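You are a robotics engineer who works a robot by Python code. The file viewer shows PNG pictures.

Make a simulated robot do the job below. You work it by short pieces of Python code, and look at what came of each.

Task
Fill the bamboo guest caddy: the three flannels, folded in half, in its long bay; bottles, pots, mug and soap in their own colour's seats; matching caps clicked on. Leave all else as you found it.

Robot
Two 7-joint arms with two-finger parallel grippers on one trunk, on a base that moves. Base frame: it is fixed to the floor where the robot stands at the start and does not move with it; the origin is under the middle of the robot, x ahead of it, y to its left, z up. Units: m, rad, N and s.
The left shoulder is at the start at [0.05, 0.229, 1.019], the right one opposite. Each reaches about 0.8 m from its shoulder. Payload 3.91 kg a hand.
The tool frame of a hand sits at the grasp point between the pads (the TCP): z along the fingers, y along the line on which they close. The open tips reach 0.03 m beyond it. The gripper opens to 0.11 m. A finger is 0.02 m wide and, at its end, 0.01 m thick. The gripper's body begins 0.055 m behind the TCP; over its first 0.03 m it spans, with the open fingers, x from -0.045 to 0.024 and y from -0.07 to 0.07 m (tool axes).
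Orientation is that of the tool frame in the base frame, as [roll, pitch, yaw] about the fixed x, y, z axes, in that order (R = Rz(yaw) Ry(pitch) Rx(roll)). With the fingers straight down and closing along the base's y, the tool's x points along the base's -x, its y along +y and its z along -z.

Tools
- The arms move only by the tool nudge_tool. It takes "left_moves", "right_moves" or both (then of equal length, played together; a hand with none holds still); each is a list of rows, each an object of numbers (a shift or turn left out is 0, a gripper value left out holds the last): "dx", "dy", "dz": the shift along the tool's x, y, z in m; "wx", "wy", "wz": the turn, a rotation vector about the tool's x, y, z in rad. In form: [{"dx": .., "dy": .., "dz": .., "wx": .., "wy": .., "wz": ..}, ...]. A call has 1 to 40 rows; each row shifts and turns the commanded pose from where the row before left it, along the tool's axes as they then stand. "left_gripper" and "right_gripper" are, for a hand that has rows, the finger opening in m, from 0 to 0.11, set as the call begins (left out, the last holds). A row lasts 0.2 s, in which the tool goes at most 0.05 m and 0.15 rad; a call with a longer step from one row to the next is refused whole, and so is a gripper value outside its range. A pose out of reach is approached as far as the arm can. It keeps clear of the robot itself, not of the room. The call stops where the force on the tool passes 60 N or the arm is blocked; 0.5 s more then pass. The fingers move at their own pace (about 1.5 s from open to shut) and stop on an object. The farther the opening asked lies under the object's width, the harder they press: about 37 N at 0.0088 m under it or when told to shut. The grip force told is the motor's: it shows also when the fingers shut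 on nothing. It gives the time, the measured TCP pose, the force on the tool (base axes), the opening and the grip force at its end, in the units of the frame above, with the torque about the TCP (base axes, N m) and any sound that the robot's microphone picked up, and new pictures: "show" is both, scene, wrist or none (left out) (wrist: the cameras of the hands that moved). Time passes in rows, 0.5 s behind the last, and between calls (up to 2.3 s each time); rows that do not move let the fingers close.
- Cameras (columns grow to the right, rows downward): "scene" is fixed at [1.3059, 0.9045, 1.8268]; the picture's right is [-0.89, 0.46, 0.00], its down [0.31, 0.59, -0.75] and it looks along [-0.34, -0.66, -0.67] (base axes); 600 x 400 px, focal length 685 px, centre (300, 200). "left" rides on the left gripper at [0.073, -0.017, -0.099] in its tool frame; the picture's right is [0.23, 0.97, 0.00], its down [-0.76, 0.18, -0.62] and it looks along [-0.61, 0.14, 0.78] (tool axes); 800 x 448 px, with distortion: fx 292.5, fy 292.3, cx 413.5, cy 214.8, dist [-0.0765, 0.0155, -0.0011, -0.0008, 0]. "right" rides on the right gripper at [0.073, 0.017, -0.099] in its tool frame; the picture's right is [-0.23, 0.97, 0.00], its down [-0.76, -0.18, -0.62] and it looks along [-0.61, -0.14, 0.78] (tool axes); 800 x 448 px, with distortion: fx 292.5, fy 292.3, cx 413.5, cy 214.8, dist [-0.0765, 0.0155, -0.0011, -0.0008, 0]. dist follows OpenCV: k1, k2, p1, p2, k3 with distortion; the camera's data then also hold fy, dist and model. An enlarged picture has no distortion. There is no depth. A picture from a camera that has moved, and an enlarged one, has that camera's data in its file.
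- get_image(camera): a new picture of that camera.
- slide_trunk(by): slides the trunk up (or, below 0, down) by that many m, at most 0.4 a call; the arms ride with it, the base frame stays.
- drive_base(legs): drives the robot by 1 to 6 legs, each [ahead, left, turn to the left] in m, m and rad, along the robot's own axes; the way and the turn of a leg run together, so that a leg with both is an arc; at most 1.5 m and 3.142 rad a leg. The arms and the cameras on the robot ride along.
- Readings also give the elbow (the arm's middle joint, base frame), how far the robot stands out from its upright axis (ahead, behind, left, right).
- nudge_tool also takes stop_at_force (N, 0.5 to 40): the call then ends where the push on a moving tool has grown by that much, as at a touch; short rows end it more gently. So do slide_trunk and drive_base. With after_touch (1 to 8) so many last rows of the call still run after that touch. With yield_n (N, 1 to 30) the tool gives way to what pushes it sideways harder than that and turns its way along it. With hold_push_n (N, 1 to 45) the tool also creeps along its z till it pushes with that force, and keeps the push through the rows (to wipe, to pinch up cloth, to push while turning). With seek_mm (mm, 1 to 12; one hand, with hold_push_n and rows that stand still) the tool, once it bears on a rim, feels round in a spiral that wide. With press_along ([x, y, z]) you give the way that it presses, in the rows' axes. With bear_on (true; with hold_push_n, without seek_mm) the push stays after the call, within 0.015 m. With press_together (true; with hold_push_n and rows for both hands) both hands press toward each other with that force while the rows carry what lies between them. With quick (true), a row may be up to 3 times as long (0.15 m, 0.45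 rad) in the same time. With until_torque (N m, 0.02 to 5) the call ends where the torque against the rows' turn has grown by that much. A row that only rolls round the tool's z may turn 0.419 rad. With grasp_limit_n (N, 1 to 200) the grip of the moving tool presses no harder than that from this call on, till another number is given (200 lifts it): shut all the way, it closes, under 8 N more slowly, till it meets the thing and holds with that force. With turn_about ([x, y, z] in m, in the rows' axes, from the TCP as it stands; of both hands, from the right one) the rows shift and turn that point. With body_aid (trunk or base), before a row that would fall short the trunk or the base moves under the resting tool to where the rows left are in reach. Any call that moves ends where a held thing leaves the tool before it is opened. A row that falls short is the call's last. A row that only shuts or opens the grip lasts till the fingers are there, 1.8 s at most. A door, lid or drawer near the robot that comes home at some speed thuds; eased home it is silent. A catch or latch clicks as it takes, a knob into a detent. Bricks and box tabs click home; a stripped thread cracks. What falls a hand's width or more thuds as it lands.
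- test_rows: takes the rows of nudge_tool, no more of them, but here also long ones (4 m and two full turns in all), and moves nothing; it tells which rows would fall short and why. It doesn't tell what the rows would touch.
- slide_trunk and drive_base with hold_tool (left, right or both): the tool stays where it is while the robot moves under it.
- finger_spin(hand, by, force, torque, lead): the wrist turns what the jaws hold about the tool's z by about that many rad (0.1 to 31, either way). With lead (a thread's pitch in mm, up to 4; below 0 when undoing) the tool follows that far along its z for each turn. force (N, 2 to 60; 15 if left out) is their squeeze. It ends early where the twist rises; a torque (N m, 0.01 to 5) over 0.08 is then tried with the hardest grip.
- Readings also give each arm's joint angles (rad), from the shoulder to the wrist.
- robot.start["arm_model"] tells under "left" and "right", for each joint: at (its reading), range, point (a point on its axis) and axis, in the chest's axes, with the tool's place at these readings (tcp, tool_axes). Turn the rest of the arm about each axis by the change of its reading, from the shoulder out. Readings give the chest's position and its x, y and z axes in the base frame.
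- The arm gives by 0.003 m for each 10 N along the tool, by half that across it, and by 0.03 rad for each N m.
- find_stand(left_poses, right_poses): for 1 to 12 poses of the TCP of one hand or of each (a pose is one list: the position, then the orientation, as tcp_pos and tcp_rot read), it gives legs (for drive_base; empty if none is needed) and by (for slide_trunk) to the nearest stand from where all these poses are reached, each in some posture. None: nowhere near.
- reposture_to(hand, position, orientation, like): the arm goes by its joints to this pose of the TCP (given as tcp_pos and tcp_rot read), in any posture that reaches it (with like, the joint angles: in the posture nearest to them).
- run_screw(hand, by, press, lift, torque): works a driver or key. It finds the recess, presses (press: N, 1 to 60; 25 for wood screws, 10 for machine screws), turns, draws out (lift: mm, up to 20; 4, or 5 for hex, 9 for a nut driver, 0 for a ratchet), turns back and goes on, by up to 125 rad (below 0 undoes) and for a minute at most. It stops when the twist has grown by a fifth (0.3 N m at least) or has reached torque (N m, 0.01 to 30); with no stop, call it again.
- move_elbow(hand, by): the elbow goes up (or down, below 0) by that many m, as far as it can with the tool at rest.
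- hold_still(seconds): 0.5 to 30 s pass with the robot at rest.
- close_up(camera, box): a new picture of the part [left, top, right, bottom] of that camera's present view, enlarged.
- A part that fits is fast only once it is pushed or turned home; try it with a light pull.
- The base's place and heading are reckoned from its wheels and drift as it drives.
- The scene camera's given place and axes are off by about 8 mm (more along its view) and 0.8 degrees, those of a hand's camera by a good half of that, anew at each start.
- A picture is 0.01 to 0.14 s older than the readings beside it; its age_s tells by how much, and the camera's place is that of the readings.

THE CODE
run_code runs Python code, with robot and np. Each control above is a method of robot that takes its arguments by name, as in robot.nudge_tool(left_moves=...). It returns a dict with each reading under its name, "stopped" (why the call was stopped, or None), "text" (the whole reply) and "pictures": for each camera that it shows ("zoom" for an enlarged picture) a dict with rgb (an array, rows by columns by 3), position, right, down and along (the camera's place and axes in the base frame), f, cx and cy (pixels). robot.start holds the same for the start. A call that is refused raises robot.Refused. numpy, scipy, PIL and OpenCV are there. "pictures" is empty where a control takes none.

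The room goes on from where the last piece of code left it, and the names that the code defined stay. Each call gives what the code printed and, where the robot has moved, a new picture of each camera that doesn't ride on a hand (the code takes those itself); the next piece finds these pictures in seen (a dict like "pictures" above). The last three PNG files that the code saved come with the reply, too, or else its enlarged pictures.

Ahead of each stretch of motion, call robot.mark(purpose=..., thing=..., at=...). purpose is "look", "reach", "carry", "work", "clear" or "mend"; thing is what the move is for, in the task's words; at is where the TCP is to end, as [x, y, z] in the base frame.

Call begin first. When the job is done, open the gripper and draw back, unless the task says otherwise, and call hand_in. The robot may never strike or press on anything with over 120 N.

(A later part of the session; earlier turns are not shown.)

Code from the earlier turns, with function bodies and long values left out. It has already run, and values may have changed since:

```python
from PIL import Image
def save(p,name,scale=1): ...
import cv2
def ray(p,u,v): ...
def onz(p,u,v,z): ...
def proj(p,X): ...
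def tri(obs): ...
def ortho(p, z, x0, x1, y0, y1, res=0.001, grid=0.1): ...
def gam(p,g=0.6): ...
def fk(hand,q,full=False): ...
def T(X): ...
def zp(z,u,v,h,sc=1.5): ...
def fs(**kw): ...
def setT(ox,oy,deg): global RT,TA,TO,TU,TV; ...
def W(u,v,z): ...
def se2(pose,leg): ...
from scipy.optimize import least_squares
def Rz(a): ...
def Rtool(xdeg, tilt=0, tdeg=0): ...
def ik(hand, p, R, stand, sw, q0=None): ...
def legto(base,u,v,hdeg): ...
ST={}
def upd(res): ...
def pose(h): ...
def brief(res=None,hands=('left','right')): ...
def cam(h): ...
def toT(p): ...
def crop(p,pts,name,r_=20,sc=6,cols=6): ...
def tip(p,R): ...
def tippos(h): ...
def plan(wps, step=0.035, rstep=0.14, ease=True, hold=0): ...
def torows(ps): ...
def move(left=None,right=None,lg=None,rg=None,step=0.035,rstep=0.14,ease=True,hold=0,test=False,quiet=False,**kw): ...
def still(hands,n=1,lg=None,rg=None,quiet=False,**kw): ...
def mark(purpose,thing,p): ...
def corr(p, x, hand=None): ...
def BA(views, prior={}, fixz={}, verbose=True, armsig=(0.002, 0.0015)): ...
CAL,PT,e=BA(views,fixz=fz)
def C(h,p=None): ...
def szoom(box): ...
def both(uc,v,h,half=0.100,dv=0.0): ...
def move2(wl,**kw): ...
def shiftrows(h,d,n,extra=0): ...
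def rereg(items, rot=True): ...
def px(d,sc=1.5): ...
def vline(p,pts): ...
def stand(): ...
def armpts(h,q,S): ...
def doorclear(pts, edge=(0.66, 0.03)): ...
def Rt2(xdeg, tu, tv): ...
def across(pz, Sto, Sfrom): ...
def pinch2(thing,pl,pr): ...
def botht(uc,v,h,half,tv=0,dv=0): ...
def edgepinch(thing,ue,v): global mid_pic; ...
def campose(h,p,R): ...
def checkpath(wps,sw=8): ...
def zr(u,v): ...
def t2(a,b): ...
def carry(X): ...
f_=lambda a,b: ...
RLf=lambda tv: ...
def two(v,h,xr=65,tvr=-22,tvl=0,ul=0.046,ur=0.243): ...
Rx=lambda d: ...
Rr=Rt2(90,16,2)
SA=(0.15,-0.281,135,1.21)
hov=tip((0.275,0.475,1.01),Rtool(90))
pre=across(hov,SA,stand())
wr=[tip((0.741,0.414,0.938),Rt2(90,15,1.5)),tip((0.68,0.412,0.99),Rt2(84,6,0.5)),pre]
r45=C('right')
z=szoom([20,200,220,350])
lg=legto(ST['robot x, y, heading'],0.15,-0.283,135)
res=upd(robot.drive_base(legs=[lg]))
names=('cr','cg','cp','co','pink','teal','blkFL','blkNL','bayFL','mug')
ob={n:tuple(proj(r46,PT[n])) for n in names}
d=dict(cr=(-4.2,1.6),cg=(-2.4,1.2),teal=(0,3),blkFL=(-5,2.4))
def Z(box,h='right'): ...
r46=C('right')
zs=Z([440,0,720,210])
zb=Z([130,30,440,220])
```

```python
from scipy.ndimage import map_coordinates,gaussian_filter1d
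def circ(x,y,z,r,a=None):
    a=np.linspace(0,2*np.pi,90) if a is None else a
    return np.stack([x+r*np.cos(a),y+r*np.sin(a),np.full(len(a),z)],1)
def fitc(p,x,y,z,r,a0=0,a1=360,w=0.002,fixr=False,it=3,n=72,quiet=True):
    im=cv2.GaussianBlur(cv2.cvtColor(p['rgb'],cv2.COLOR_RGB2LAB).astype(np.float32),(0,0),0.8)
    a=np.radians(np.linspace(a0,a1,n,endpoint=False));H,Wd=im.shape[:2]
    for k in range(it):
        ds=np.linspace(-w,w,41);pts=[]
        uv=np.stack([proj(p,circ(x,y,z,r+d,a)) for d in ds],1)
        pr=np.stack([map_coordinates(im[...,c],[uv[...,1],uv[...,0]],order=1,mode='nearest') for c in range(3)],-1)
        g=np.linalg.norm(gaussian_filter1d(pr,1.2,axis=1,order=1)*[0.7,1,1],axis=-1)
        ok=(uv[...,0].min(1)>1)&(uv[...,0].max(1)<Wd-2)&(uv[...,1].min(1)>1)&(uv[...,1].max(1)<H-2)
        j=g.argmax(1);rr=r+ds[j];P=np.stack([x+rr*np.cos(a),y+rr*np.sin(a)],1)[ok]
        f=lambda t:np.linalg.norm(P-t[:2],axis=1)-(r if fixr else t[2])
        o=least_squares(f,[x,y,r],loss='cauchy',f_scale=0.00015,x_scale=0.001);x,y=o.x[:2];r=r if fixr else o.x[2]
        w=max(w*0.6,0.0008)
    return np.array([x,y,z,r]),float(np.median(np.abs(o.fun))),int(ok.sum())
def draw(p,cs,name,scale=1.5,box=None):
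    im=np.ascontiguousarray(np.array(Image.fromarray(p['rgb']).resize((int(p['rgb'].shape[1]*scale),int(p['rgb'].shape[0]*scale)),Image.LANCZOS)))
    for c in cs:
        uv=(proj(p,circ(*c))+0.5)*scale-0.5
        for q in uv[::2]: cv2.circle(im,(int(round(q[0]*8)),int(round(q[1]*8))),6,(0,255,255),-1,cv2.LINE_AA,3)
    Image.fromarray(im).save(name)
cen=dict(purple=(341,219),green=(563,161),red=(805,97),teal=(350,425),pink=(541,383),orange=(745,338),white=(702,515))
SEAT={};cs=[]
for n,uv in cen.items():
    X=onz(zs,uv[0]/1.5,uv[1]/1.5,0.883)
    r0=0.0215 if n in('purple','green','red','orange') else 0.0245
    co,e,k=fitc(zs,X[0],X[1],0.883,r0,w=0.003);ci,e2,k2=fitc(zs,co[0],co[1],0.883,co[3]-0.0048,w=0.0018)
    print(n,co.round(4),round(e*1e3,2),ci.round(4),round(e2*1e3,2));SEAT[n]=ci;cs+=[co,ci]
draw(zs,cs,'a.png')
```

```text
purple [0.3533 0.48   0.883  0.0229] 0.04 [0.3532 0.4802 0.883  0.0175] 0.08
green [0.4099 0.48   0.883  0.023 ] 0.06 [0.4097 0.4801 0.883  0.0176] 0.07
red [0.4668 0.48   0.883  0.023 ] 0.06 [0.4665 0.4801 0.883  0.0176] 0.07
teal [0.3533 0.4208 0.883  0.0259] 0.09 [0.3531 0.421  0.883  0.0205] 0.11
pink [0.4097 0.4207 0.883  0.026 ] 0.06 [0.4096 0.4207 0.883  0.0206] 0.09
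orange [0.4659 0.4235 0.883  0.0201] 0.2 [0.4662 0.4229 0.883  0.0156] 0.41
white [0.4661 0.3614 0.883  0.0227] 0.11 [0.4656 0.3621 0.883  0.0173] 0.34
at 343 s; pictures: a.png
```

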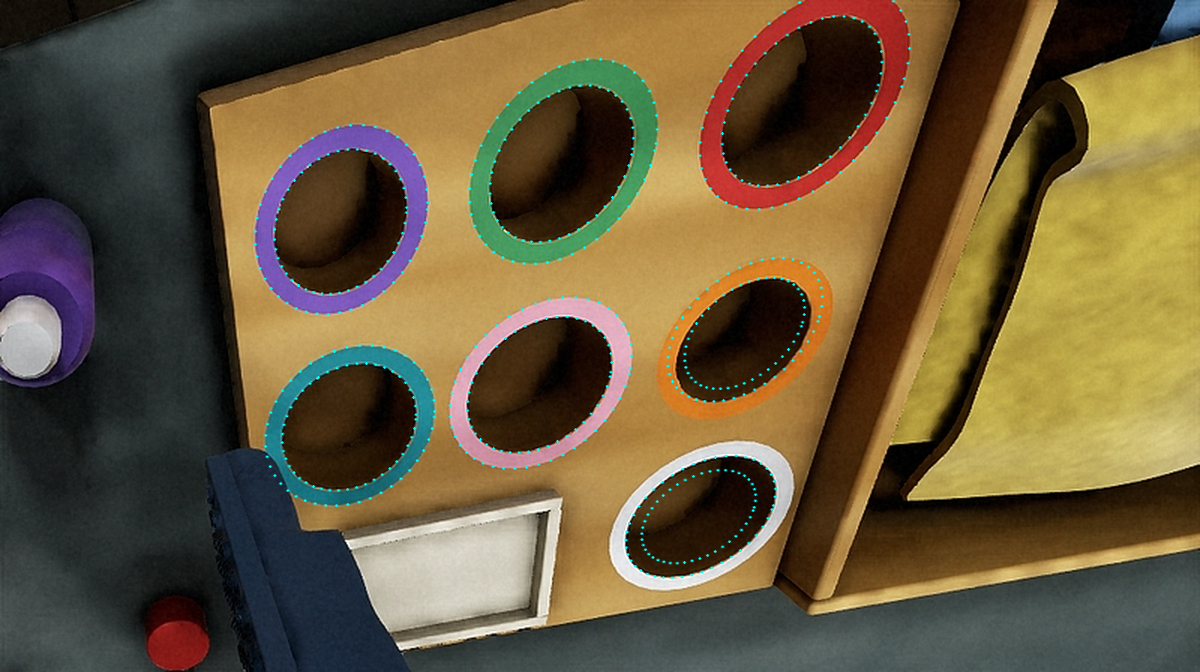

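```python
SEAT['orange']=fitc(zs,0.4663,0.4207,0.883,0.0176,w=0.0015)[0];SEAT['white']=fitc(zs,0.4661,0.3614,0.883,0.0227,w=0.0015)[0];print(SEAT)
cp_=zb['position'];print(cp_)
neck=dict(purple=(1008,276),red=(775,294),orange=(495,427),green=(320,500))
BOT={};cs=[]
for n,uv in neck.items():
    X=onz(zb,uv[0]/1.5,uv[1]/1.5,0.945)
    az=np.degrees(np.arctan2(cp_[1]-X[1],cp_[0]-X[0]))
    b,e,k=fitc(zb,X[0],X[1],0.8535,0.015,az-75,az+75,w=0.004)
    t,e2,k=fitc(zb,X[0],X[1],0.945,0.006,az+180-85,az+180+85,w=0.0015)
    # height at which the neck's ray meets the axis
    d=t[:3]-cp_;s=((b[:2]-cp_[:2])@d[:2])/(d[:2]@d[:2]);print(n,b.round(4),round(e*1e3,2),t.round(4),round(e2*1e3,2),'top',(cp_+s*d).round(4),'r',round(t[3]*s,4))
    BOT[n]=b;cs+=[b,t]
draw(zb,cs,'a.png')
```

```text
{'purple': array([0.3532, 0.4802, 0.883 , 0.0175]), 'green': array([0.4097, 0.4801, 0.883 , 0.0176]), 'red': array([0.4665, 0.4801, 0.883 , 0.0176]), 'teal': array([0.3531, 0.421 , 0.883 , 0.0205]), 'pink': array([0.4096, 0.4207, 0.883 , 0.0206]), 'orange': array([0.4663, 0.4206, 0.883 , 0.0176]), 'white': array([0.4661, 0.3614, 0.883 , 0.0227])}
[0.2951 0.5432 1.142 ]
purple [0.2695 0.4857 0.8535 0.0161] 0.06 [0.2702 0.4864 0.945  0.0067] 0.08 top [0.2698 0.4856 0.9422] r 0.0068
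red [0.2214 0.4935 0.8535 0.0161] 0.07 [0.2239 0.4948 0.945  0.0075] 0.05 top [0.2216 0.4933 0.9388] r 0.0077
orange [0.1452 0.4783 0.8535 0.0184] 0.37 [0.1495 0.4817 0.945  0.0063] 0.07 top [0.1446 0.4797 0.9384] r 0.0065
green [0.0907 0.4736 0.8535 0.0191] 0.46 [0.0978 0.4749 0.945  0.0063] 0.07 top [0.091  0.4726 0.9382] r 0.0065
at 343 s; pictures: a.png
```

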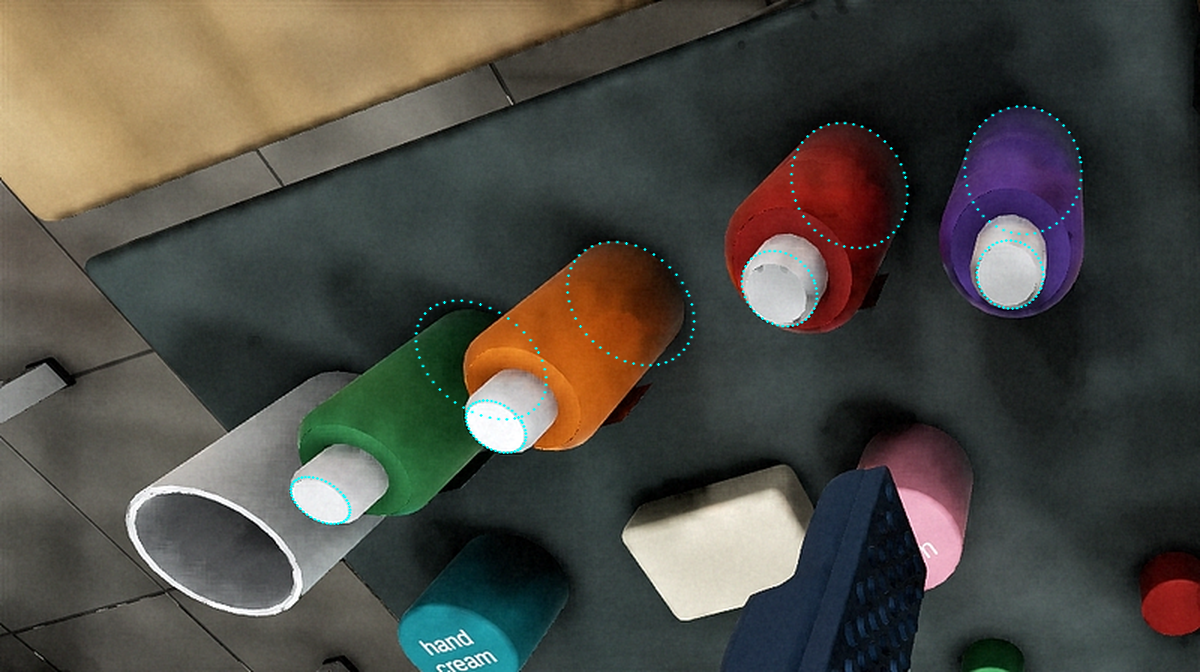

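```python
ZT=0.8535;ZB=0.883
def Zat(X,half=45,h='right'):
    p=C(h);uv=proj(p,X);l=int(np.clip(uv[0]-half*1.6,0,800-3.2*half));t=int(np.clip(uv[1]-half*0.9,0,448-1.8*half))
    return Z([l,t,l+int(3.2*half),t+int(1.8*half)],h)
def camaz(p,X): return np.degrees(np.arctan2(p['position'][1]-X[1],p['position'][0]-X[0]))
def basefit(X,z,r,name='a.png',w=0.003,span=70,half=45,fixr=True):
    p=Zat([X[0],X[1],z+0.01],half);az=camaz(p,X)
    b,e,k=fitc(p,X[0],X[1],z,r,az-span,az+span,w=w,fixr=fixr);draw(p,[b],name);print('base',b.round(4),round(e*1e3,2),k);return b
def ringfit(n,name='b.png',half=55,span=95):
    s=SEAT[n];p=Zat(s[:3],half);az=camaz(p,s)
    b,e,k=fitc(p,s[0],s[1],ZB,s[3]+0.0054,az-span,az+span,w=0.0025);draw(p,[b],name);print('ring',b.round(4),round(e*1e3,2),k,'shift mm',((b[:2]-s[:2])*1e3).round(1));return b
RG=Rtool(125);X=BOT['purple']
mark('reach','purple bottle',tip((X[0],X[1],0.902),RG)[0])
move(right=[tip((X[0],X[1],0.962),RG),tip((X[0],X[1],0.902),RG)],step=0.018,rstep=0.2 if False else 0.14,rg=0.046,quiet=True)
b0=basefit(X,ZT,0.0161,'b.png')
print(tippos('right'),ST['right_contact_force'])
still(('right',),3,rg=0.0,grasp_limit_n=10)
b1=basefit(X,ZT,0.0161,'a.png');print(tippos('right'))
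save(C('right'),'c.png',1.2)
```

```text
base [0.2696 0.4828 0.8535 0.0161] 0.01 72
[0.2692 0.4852 0.9018] [-0.2, 0.6, 0.1]
stopped: None
  | right joints allow a turn about the tool's z of: [3.142, -2.793]
  | stops so far: 2
right p [0.269  0.4853 0.9317] x [-0.576  0.817 -0.002] z [ 0.001 -0.002 -1.   ] w 0.0308 gf 8.0 F [-0.1  0.6  0.4] M [-0.07 -0.02 -0.01] 
    q [1.52, 1.134, -1.881, 0.798, -1.332, 1.306, -0.202] elbow [0.367 0.212 1.196]
base [ 0.1488 -0.2833] 134.5 chest z 1.2097 out [0.56, 0.3, 0.44, 0.68] t 347.2
base [0.2696 0.4826 0.8535 0.0161] 0.07 72
[0.2691 0.4852 0.9017]
at 347 s; pictures: scene, b.png, a.png, c.png
```

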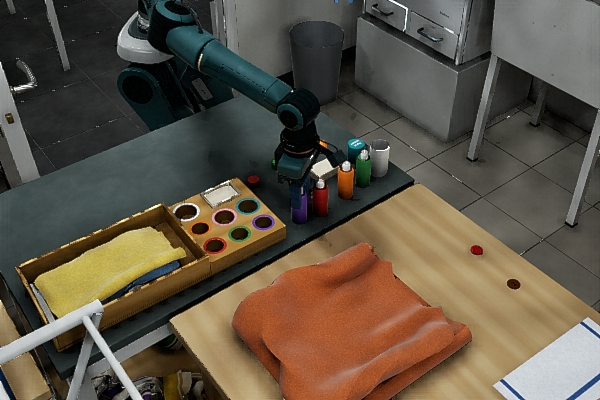

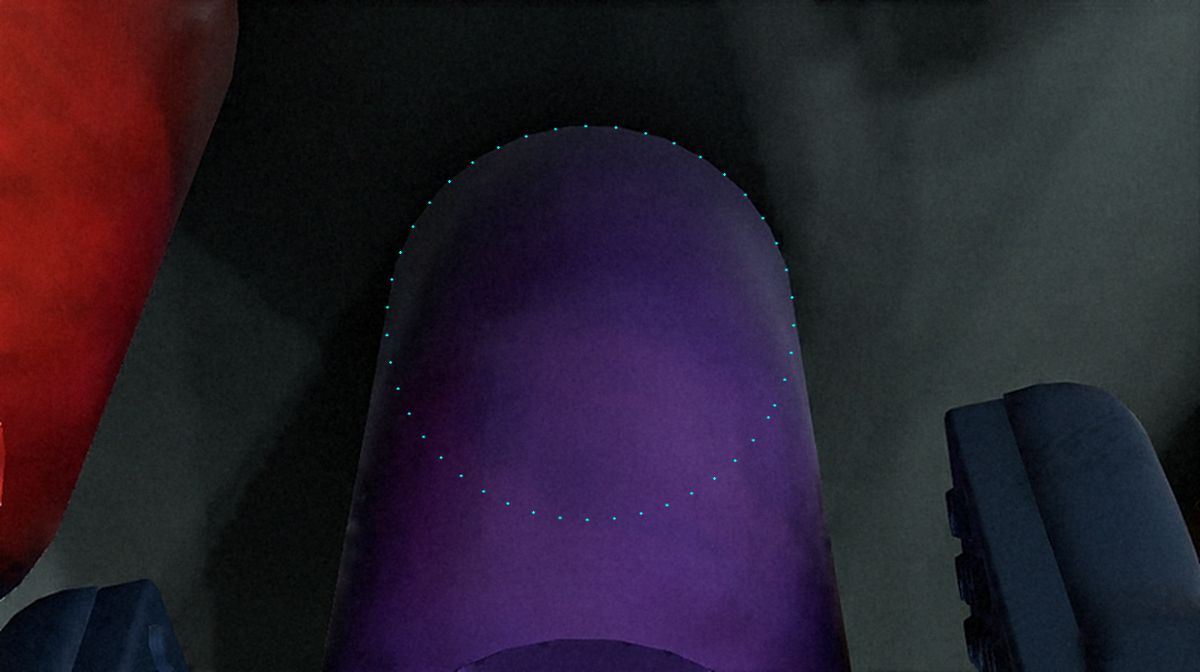

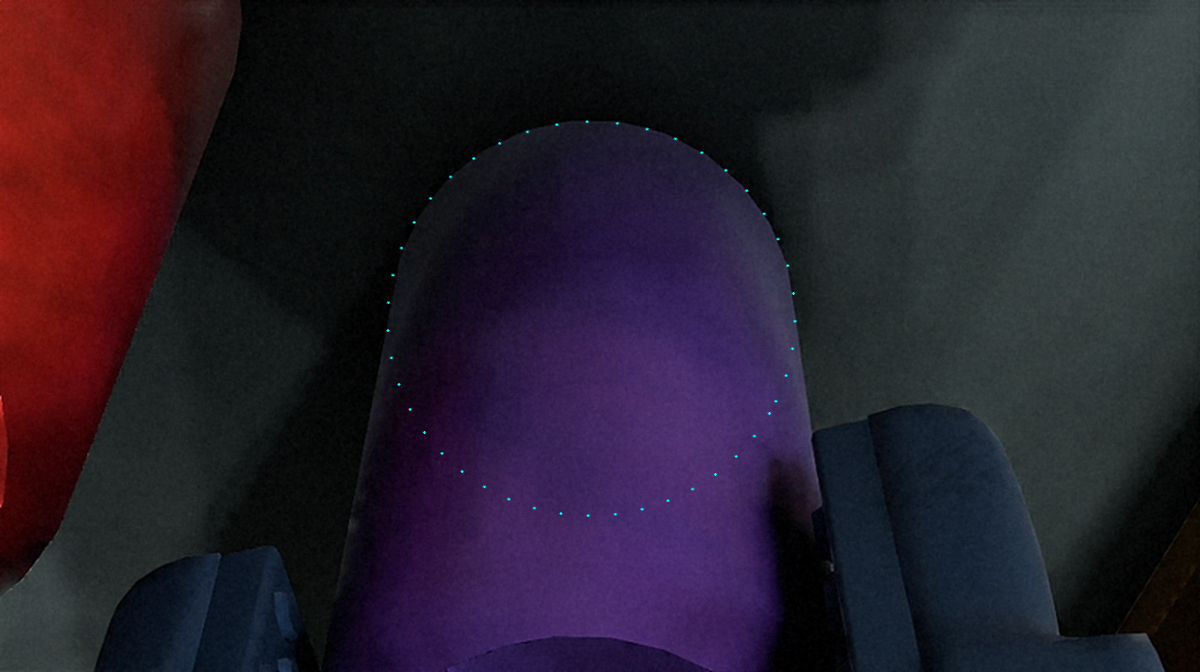

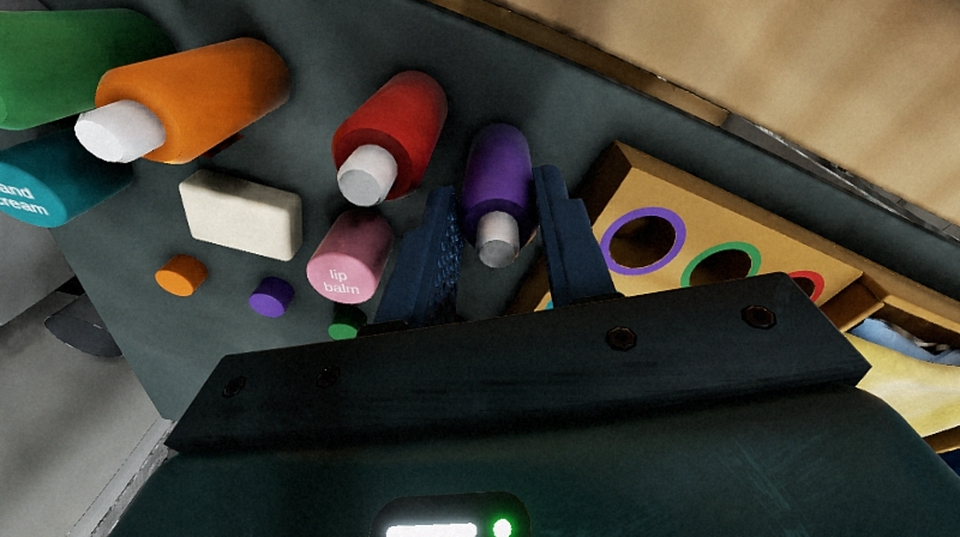

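```python
off=b1[:2]-tippos('right')[:2];zg=tippos('right')[2];print(off,zg)
s=SEAT['purple'];g=s[:2]-off+[0,-0.002]
mark('carry','purple bottle',(g[0],g[1],zg+0.035))
move(right=[tip((X[0]+0.001,X[1],zg+0.032),RG),tip((0.31,0.483,zg+0.05),RG),tip((g[0],g[1],zg+0.036),RG)],step=0.018,quiet=True)
print(tippos('right'),ST['right_contact_force'],ST['right_width'])
rb=ringfit('purple','b.png')
tp=tippos('right');bb=basefit(tp[:2]+off,ZT+tp[2]-zg,0.0161,'a.png',w=0.0015)
print('need mm',((rb[:2]-tp[:2]-off)*1e3).round(2),((rb[:2]-bb[:2])*1e3).round(2))
```

```text
[ 0.0006 -0.0026] 0.9017000624889414
[0.3527 0.4811 0.938 ] [-0.2, 0.5, -0.2] 0.0308
ring [0.3528 0.4772 0.883  0.023 ] 0.04 72 shift mm [-0.4 -2.9]
base [0.3532 0.4783 0.8898 0.0161] 0.04 72
need mm [-0.53 -1.27] [-0.4  -1.11]
at 349 s; pictures: scene, b.png, a.png
```

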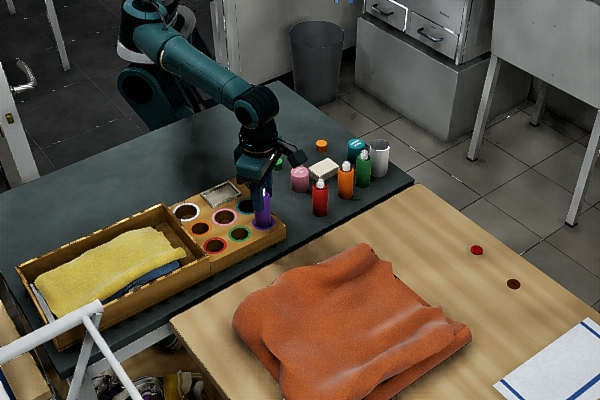

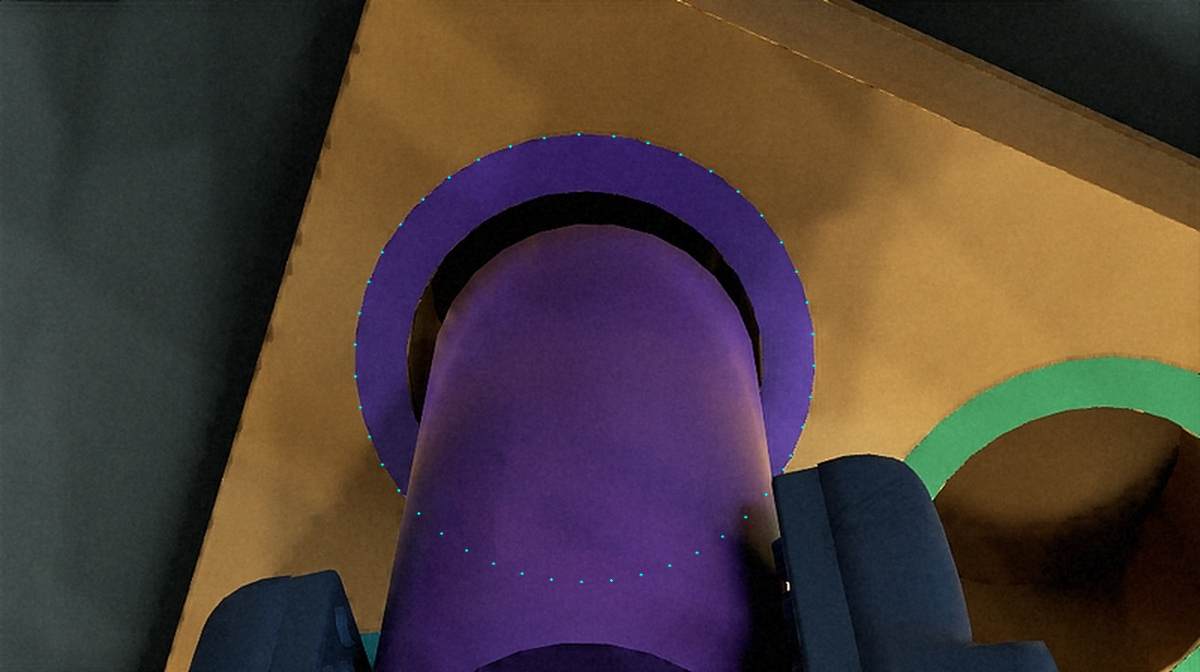

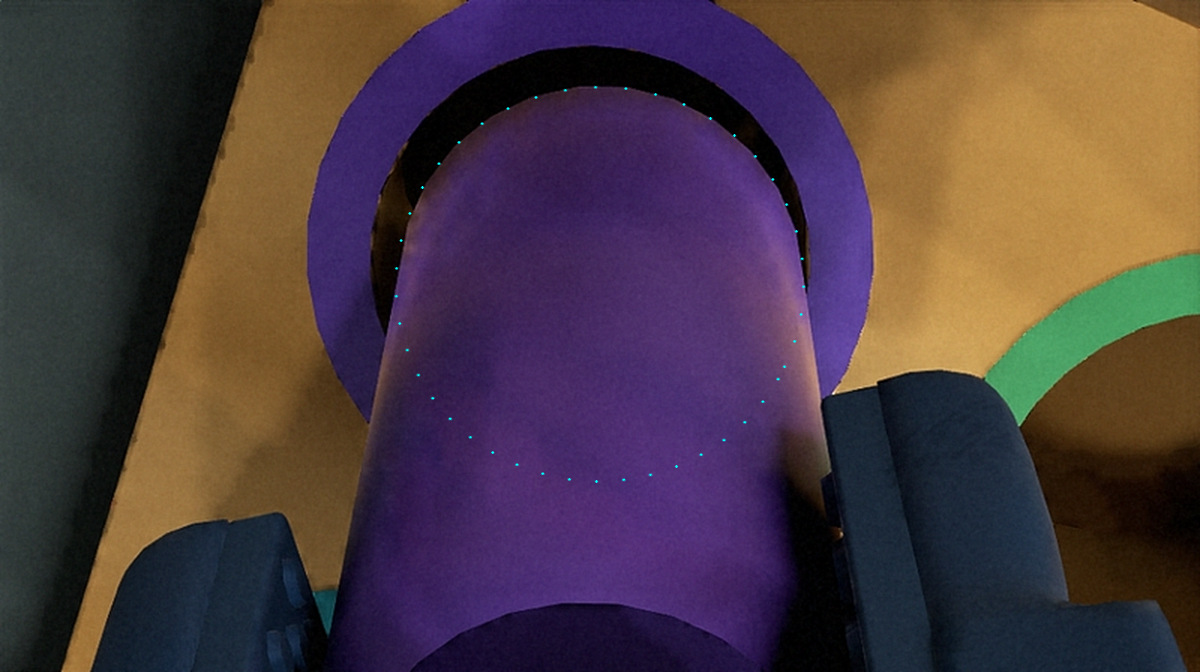

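```python
def trows(ds,h='right'):
    R=pose(h)[1];return [dict(zip(('dx','dy','dz'),map(float,R.T@np.array(d,float)))) for d in ds]
def insert(dxy,depth,f=4,last=0.008):
    n=max(1,int(round((depth-0.003-last)/0.005)));m=max(1,int(round(last/0.002)))
    ds=[(dxy[0],dxy[1],-0.003)]+[(0,0,-(depth-0.003-last)/n)]*n+[(0,0,-last/m)]*m
    res=upd(robot.nudge_tool(right_moves=trows(ds),stop_at_force=f));print(res['stopped'],tippos('right'),ST['right_contact_force'],ST['right_width'],res.get('sound'));return res
mark('carry','purple bottle',(g[0],g[1]-0.001,zg+0.035))
res=insert((-0.00045,-0.0012),0.037)
print('base z',ZT+tippos('right')[2]-zg);print(res['text'])
z=szoom([185,170,305,260]);save(z,'b.png',1.5);save(C('right'),'a.png',1.2)
```

```text
stopped in row 8 (right hand): the force on the tool changed by as much as was asked; the commanded pose now lies on the row's line, as far along as the tool got [0.352  0.4801 0.9099] [-0.3, 0.8, 0.8] 0.0308 None
base z 0.8617000027796019
clock: 351.3
left_tcp_pos: [0.3784, -0.5734, 1.0202]
left_tcp_rot: [-3.129, -0.15, 1.054]
left_contact_force: [0.0, 0.4, 0.4]
left_moment: [-0.07, -0.01, -0.03]
left_width: 0.0284
left_gripper_force: 0.1
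left_joint angles: [1.885, 0.552, -1.974, 1.791, -1.316, 1.145, -0.312]
left_elbow: [0.323, -0.886, 1.2869]
right_tcp_pos: [0.8765, 0.0172, 0.9399]
right_tcp_rot: [-3.141, 0.002, 2.337]
right_contact_force: [-0.3, 0.8, 0.8]
right_moment: [-0.05, -0.03, -0.01]
right_width: 0.0308
right_gripper_force: 8.7
right_joint angles: [1.525, 1.292, -1.861, 0.813, -1.347, 1.325, -0.332]
right_elbow: [0.982, -0.256, 1.1989]
right joints allow a turn about the tool's z of: [3.316, -2.618]
trunk travel left (down, up): [-0.43, 0.073]
robot x, y, heading: [0.7985, -0.7689, 2.508]
stands out: [0.51, 0.3, 0.44, 0.74]
chest position: [0.7977, -0.7673, 1.2096]
chest axes: [[-0.8071, 0.5904, 0.0], [-0.5904, -0.8071, -0.0001], [0.0, -0.0001, 1.0]]
stops so far: 2
stopped in row 8 (right hand): the force on the tool changed by as much as was asked; the commanded pose now lies on the row's line, as far along as the tool got
at 351 s; pictures: scene, b.png, a.png
```

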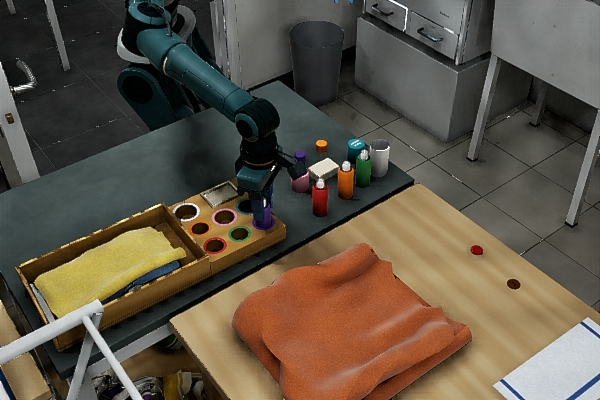

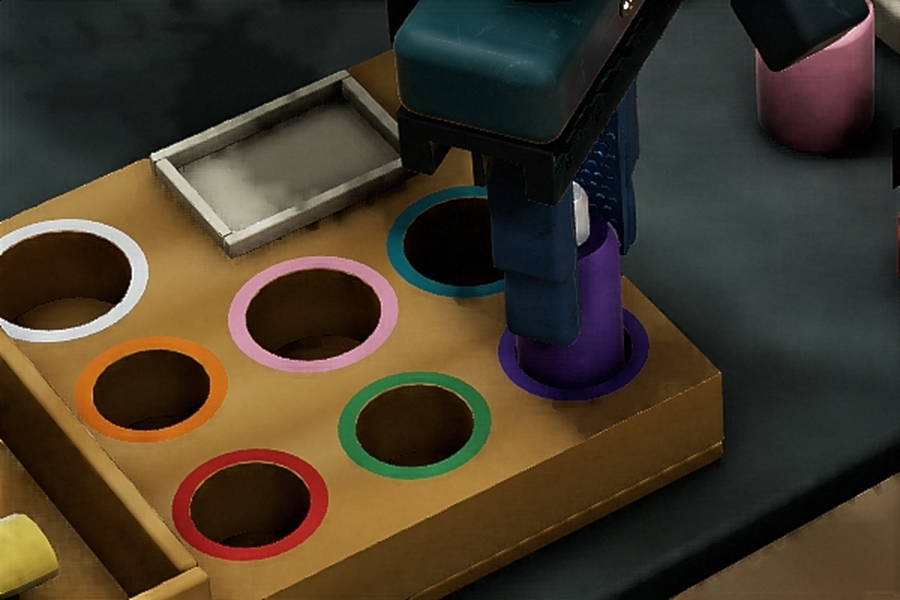

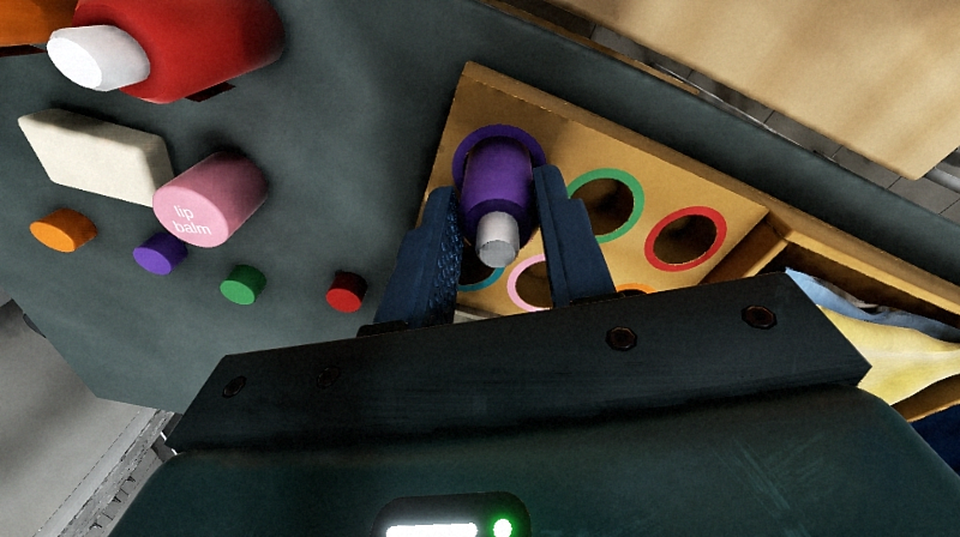

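```python
cs=[]
for n in('purple','green','red','pink','teal','white'):
    s=SEAT[n]
    for z_ in(0.857,0.861): cs.append((s[0],s[1],z_,s[3]))
draw(gam(zs,0.5),cs,'a.png',1.8)
```

```text
at 351 s; pictures: a.png
```

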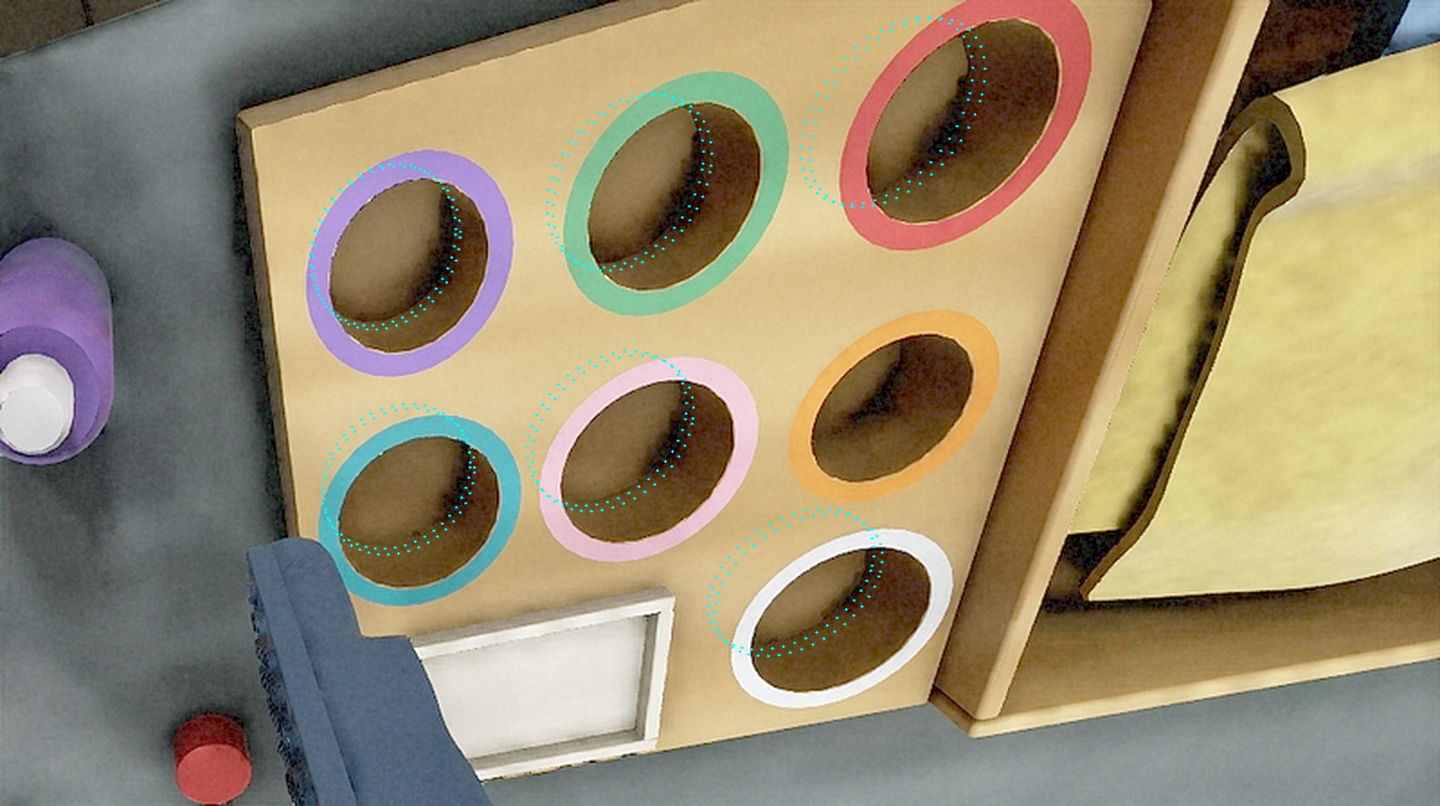

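```python
pa=Z([345,95,500,240]);
mark('clear','purple bottle',(0.352,0.48,0.94))
still(('right',),1,rg=0.046,quiet=True)
pb=Z([345,95,500,240])
Image.fromarray(np.hstack([pa['rgb'][:,150:650],pb['rgb'][:,150:650]])).resize((1500,672)).save('a.png')
z2=szoom([185,170,305,260]);Image.fromarray(np.hstack([z['rgb'][50:350,250:550],z2['rgb'][50:350,250:550]])).resize((1500,750)).save('b.png')
print(tippos('right'),ST['right_contact_force'],ST['right_width'])
```

```text
[0.3529 0.4792 0.9096] [-0.2, 0.4, 0.3] 0.0456
at 352 s; pictures: scene, a.png, b.png
```

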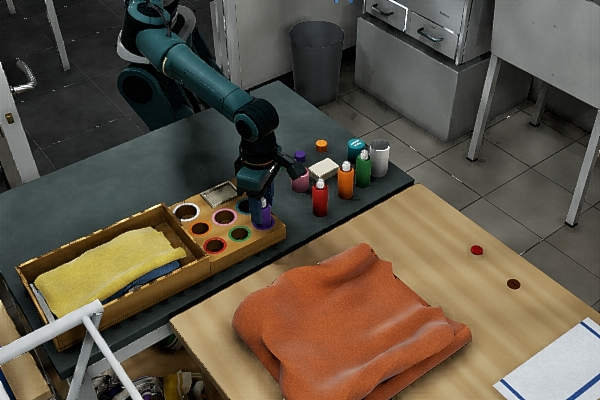

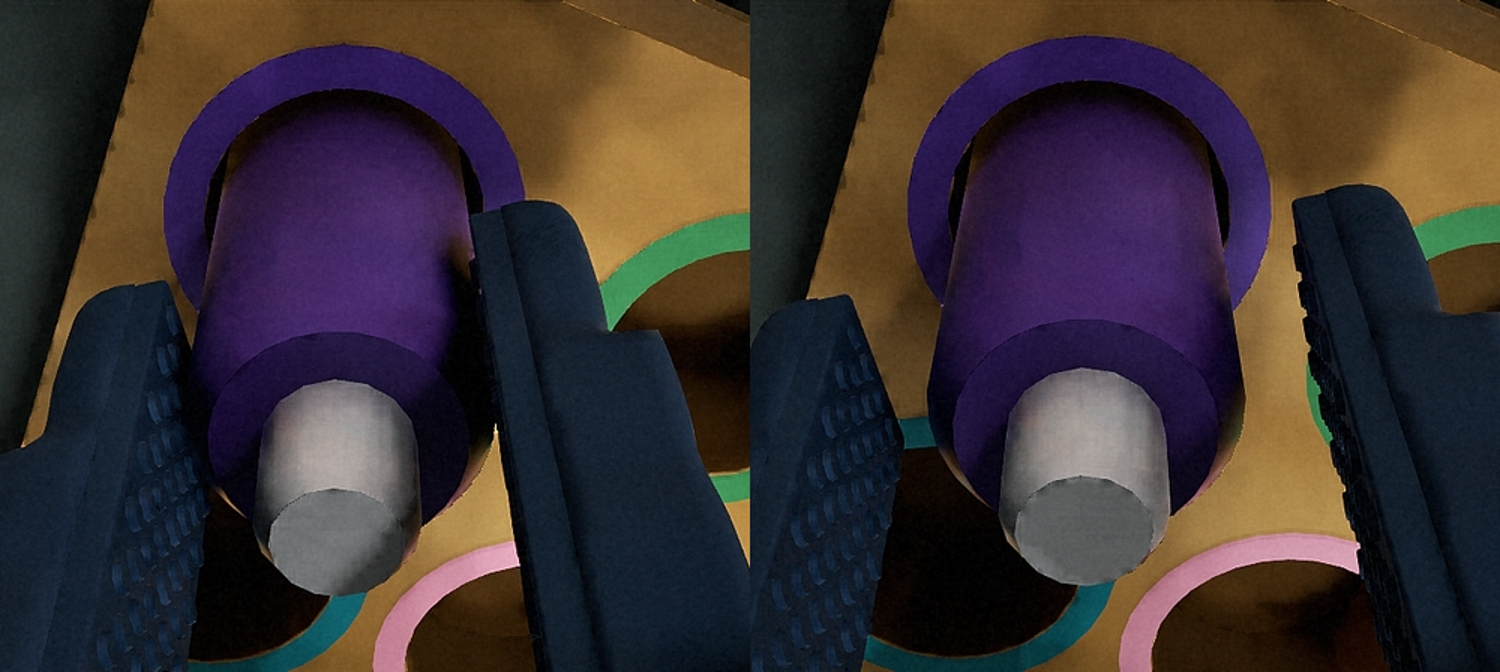

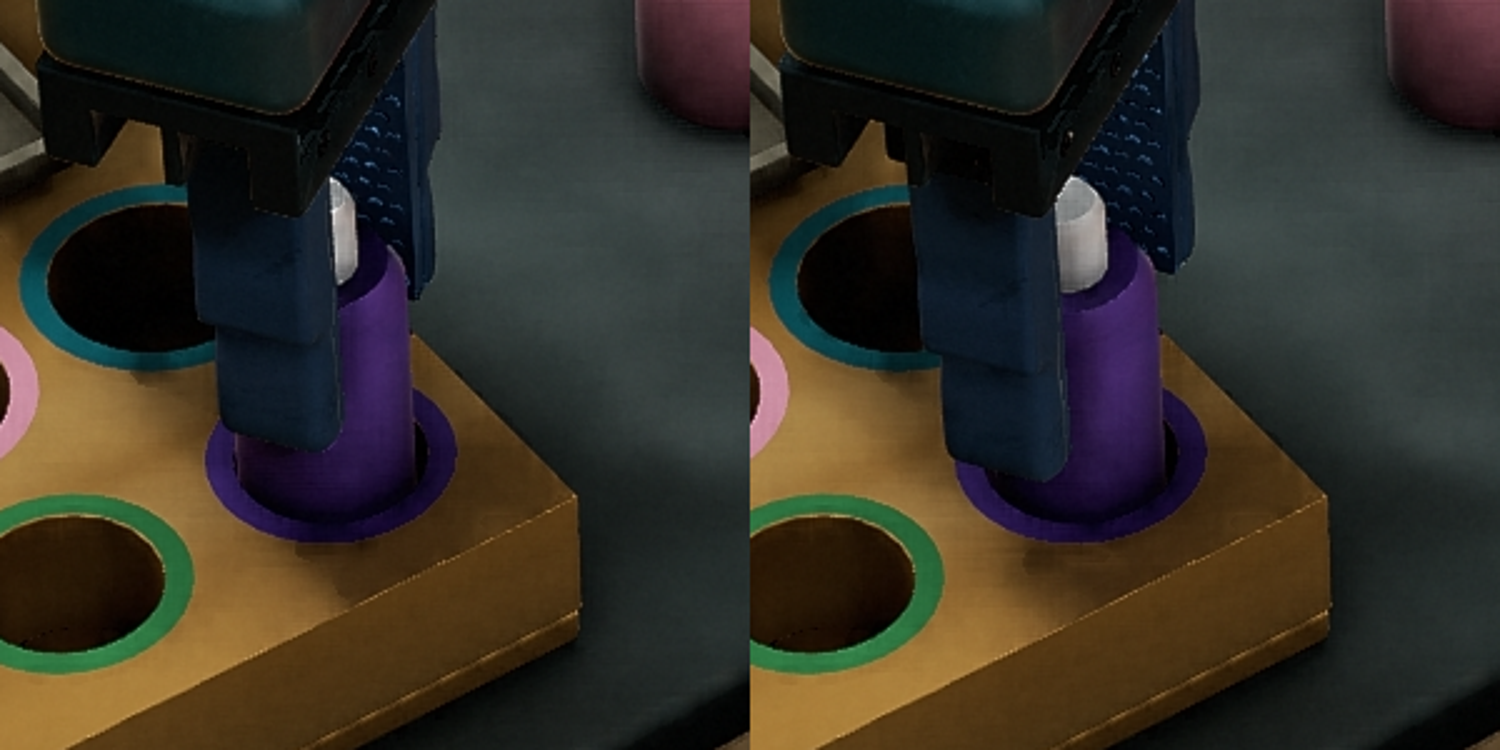

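```python
def grab(thing,X,zt,R,r,pre,op=0.046,lim=10,zbase=None,span=70,hov=0.965):
    global off,zg,RGr,b1
    zbase=ZT if zbase is None else zbase
    mark('reach',thing,tip((X[0],X[1],zt),R)[0])
    move(right=pre+[tip((X[0],X[1],hov),R),tip((X[0],X[1],zt),R)],step=[0.025]*(len(pre)+1)+[0.018],rg=op,quiet=True)
    b0=basefit(X,zbase,r,'b.png',span=span);tp=tippos('right');d=R.T@np.r_[b0[:2]-tp[:2],0];print('in jaws mm',(d[:2]*1e3).round(1),ST['right_contact_force'])
    if abs(d[0])>0.006 or abs(d[1]+0.001)>0.004: raise RuntimeError('off centre')
    still(('right',),2,rg=0.0,grasp_limit_n=lim,quiet=True)
    b1=basefit(b0,zbase,r,'a.png',w=0.002,span=span);tp=tippos('right');off=b1[:2]-tp[:2];zg=tp[2];RGr=R;print('off',off,ST['right_width'],ST['right_gripper_force'],ST['right_contact_force'])
tp=tippos('right')
grab('red bottle',(0.2216,0.4912),0.902,RG,0.0161,[tip((tp[0],tp[1],0.962),RG),tip((0.29,0.486,0.982),RG)])
save(C('right'),'c.png',1.2)
```

```text
base [0.2213 0.49   0.8535 0.0161] 0.05 72
in jaws mm [-1.3 -0.8] [-0.1, 0.4, 0.2]
base [0.2213 0.4897 0.8535 0.0161] 0.06 72
off [ 0.0002 -0.0018] 0.0308 8.1 [-0.2, 0.3, 0.2]
at 357 s; pictures: scene, b.png, a.png, c.png
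```

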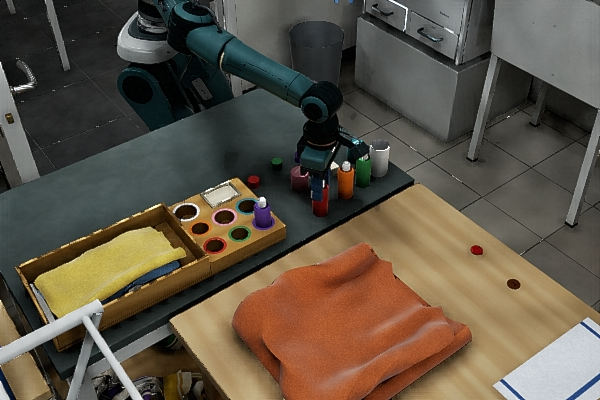

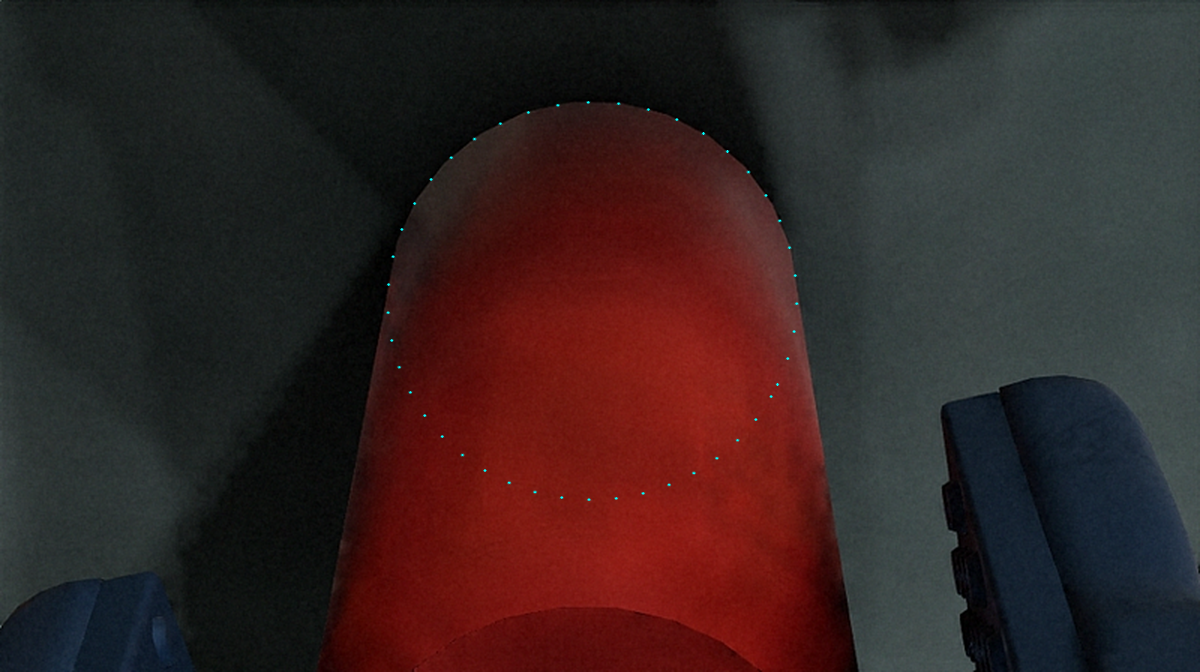

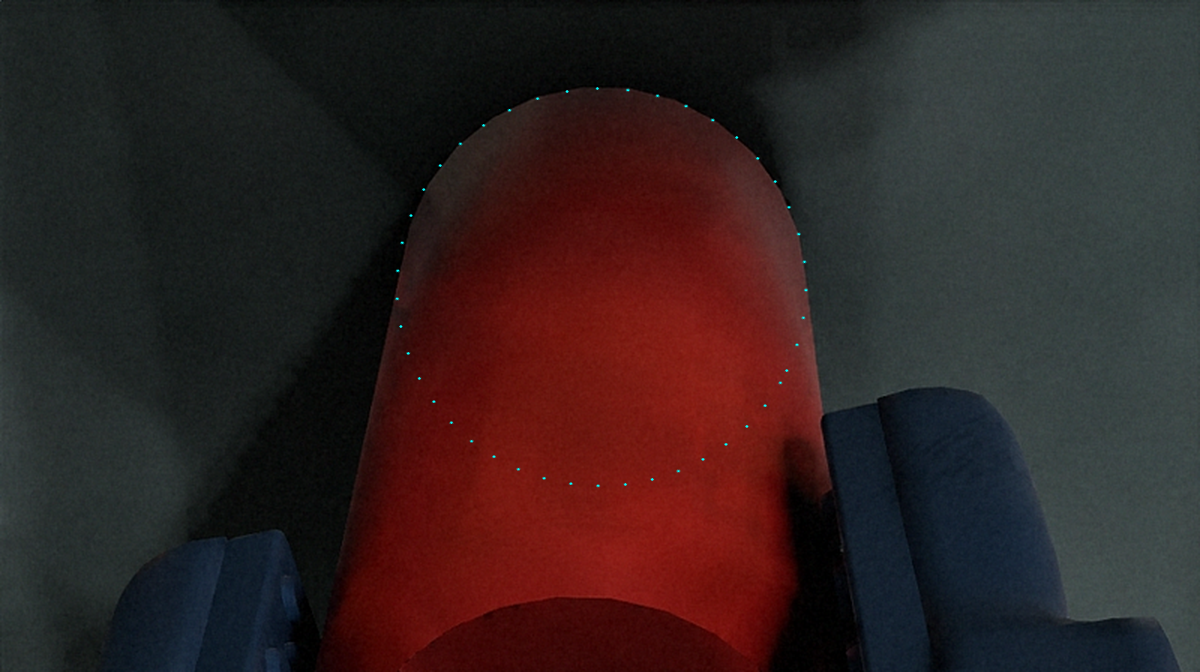

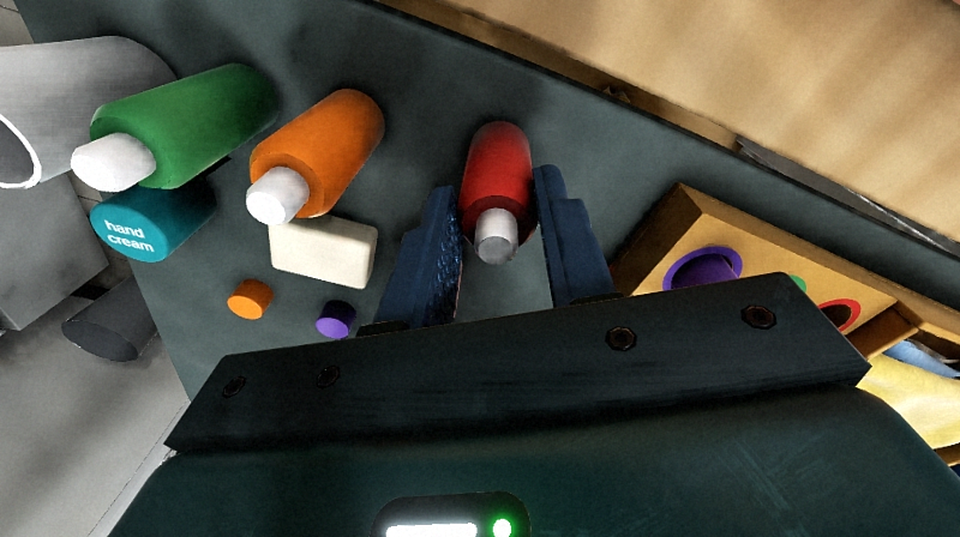

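```python
BOT['orange']=basefit((0.146,0.478),ZT,0.0161,'c.png',span=60);BOT['green']=basefit((0.092,0.471),ZT,0.0161,'d.png',span=60)
Image.fromarray(np.hstack([np.array(Image.open(n).resize((750,420))) for n in('c.png','d.png')])).save('c.png')
r47=C('right');zsoap=Z([180,130,400,300])
def tohover(thing,n,via,r,R=None,bias=(-0.0004,-0.003),dz=0.036,zbase=None,span=70):
    global need
    R=RGr if R is None else R;zbase=ZT if zbase is None else zbase
    o=(R@RGr.T@np.r_[off,0])[:2];g=SEAT[n][:2]-o+bias
    mark('carry',thing,tip((g[0],g[1],zg+0.008),R)[0])
    move(right=via+[tip((g[0],g[1],zg+dz+0.03),R),tip((g[0],g[1],zg+dz),R)],step=[0.025]*(len(via)+1)+[0.014],quiet=True)
    tp=tippos('right');print(tp,ST['right_contact_force'],ST['right_width'],ST['right_joint angles'])
    rb=ringfit(n,'b.png');bb=basefit(tp[:2]+o,zbase+tp[2]-zg,r,'a.png',w=0.0012,span=span)
    n1=rb[:2]-tp[:2]-o;n2=rb[:2]-bb[:2];print('need mm',(n1*1e3).round(2),(n2*1e3).round(2));need=(n1+n2)/2
    return n1,n2
tp=tippos('right')
n1,n2=tohover('red bottle','red',[tip((tp[0]+0.002,tp[1],zg+0.035),RG),tip((0.275,0.482,zg+0.10),RG),tip((0.355,0.476,zg+0.117),RG),tip((0.435,0.476,zg+0.105),RG)],0.0161)
```

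```text
base [0.1456 0.4771 0.8535 0.0161] 0.01 72
base [0.0921 0.4699 0.8535 0.0161] 0.03 72
[0.4657 0.4779 0.9384] [-0.2, 0.3, 1.0] 0.0308 [1.524, 1.382, -1.801, 0.59, -1.349, 1.405, -0.642]
ring [0.468  0.4794 0.883  0.0228] 0.38 72 shift mm [ 1.5 -0.7]
base [0.4664 0.4765 0.8902 0.0161] 0.06 72
need mm [2.09 3.28] [1.56 2.92]
at 361 s; pictures: scene, c.png, b.png, a.png
```

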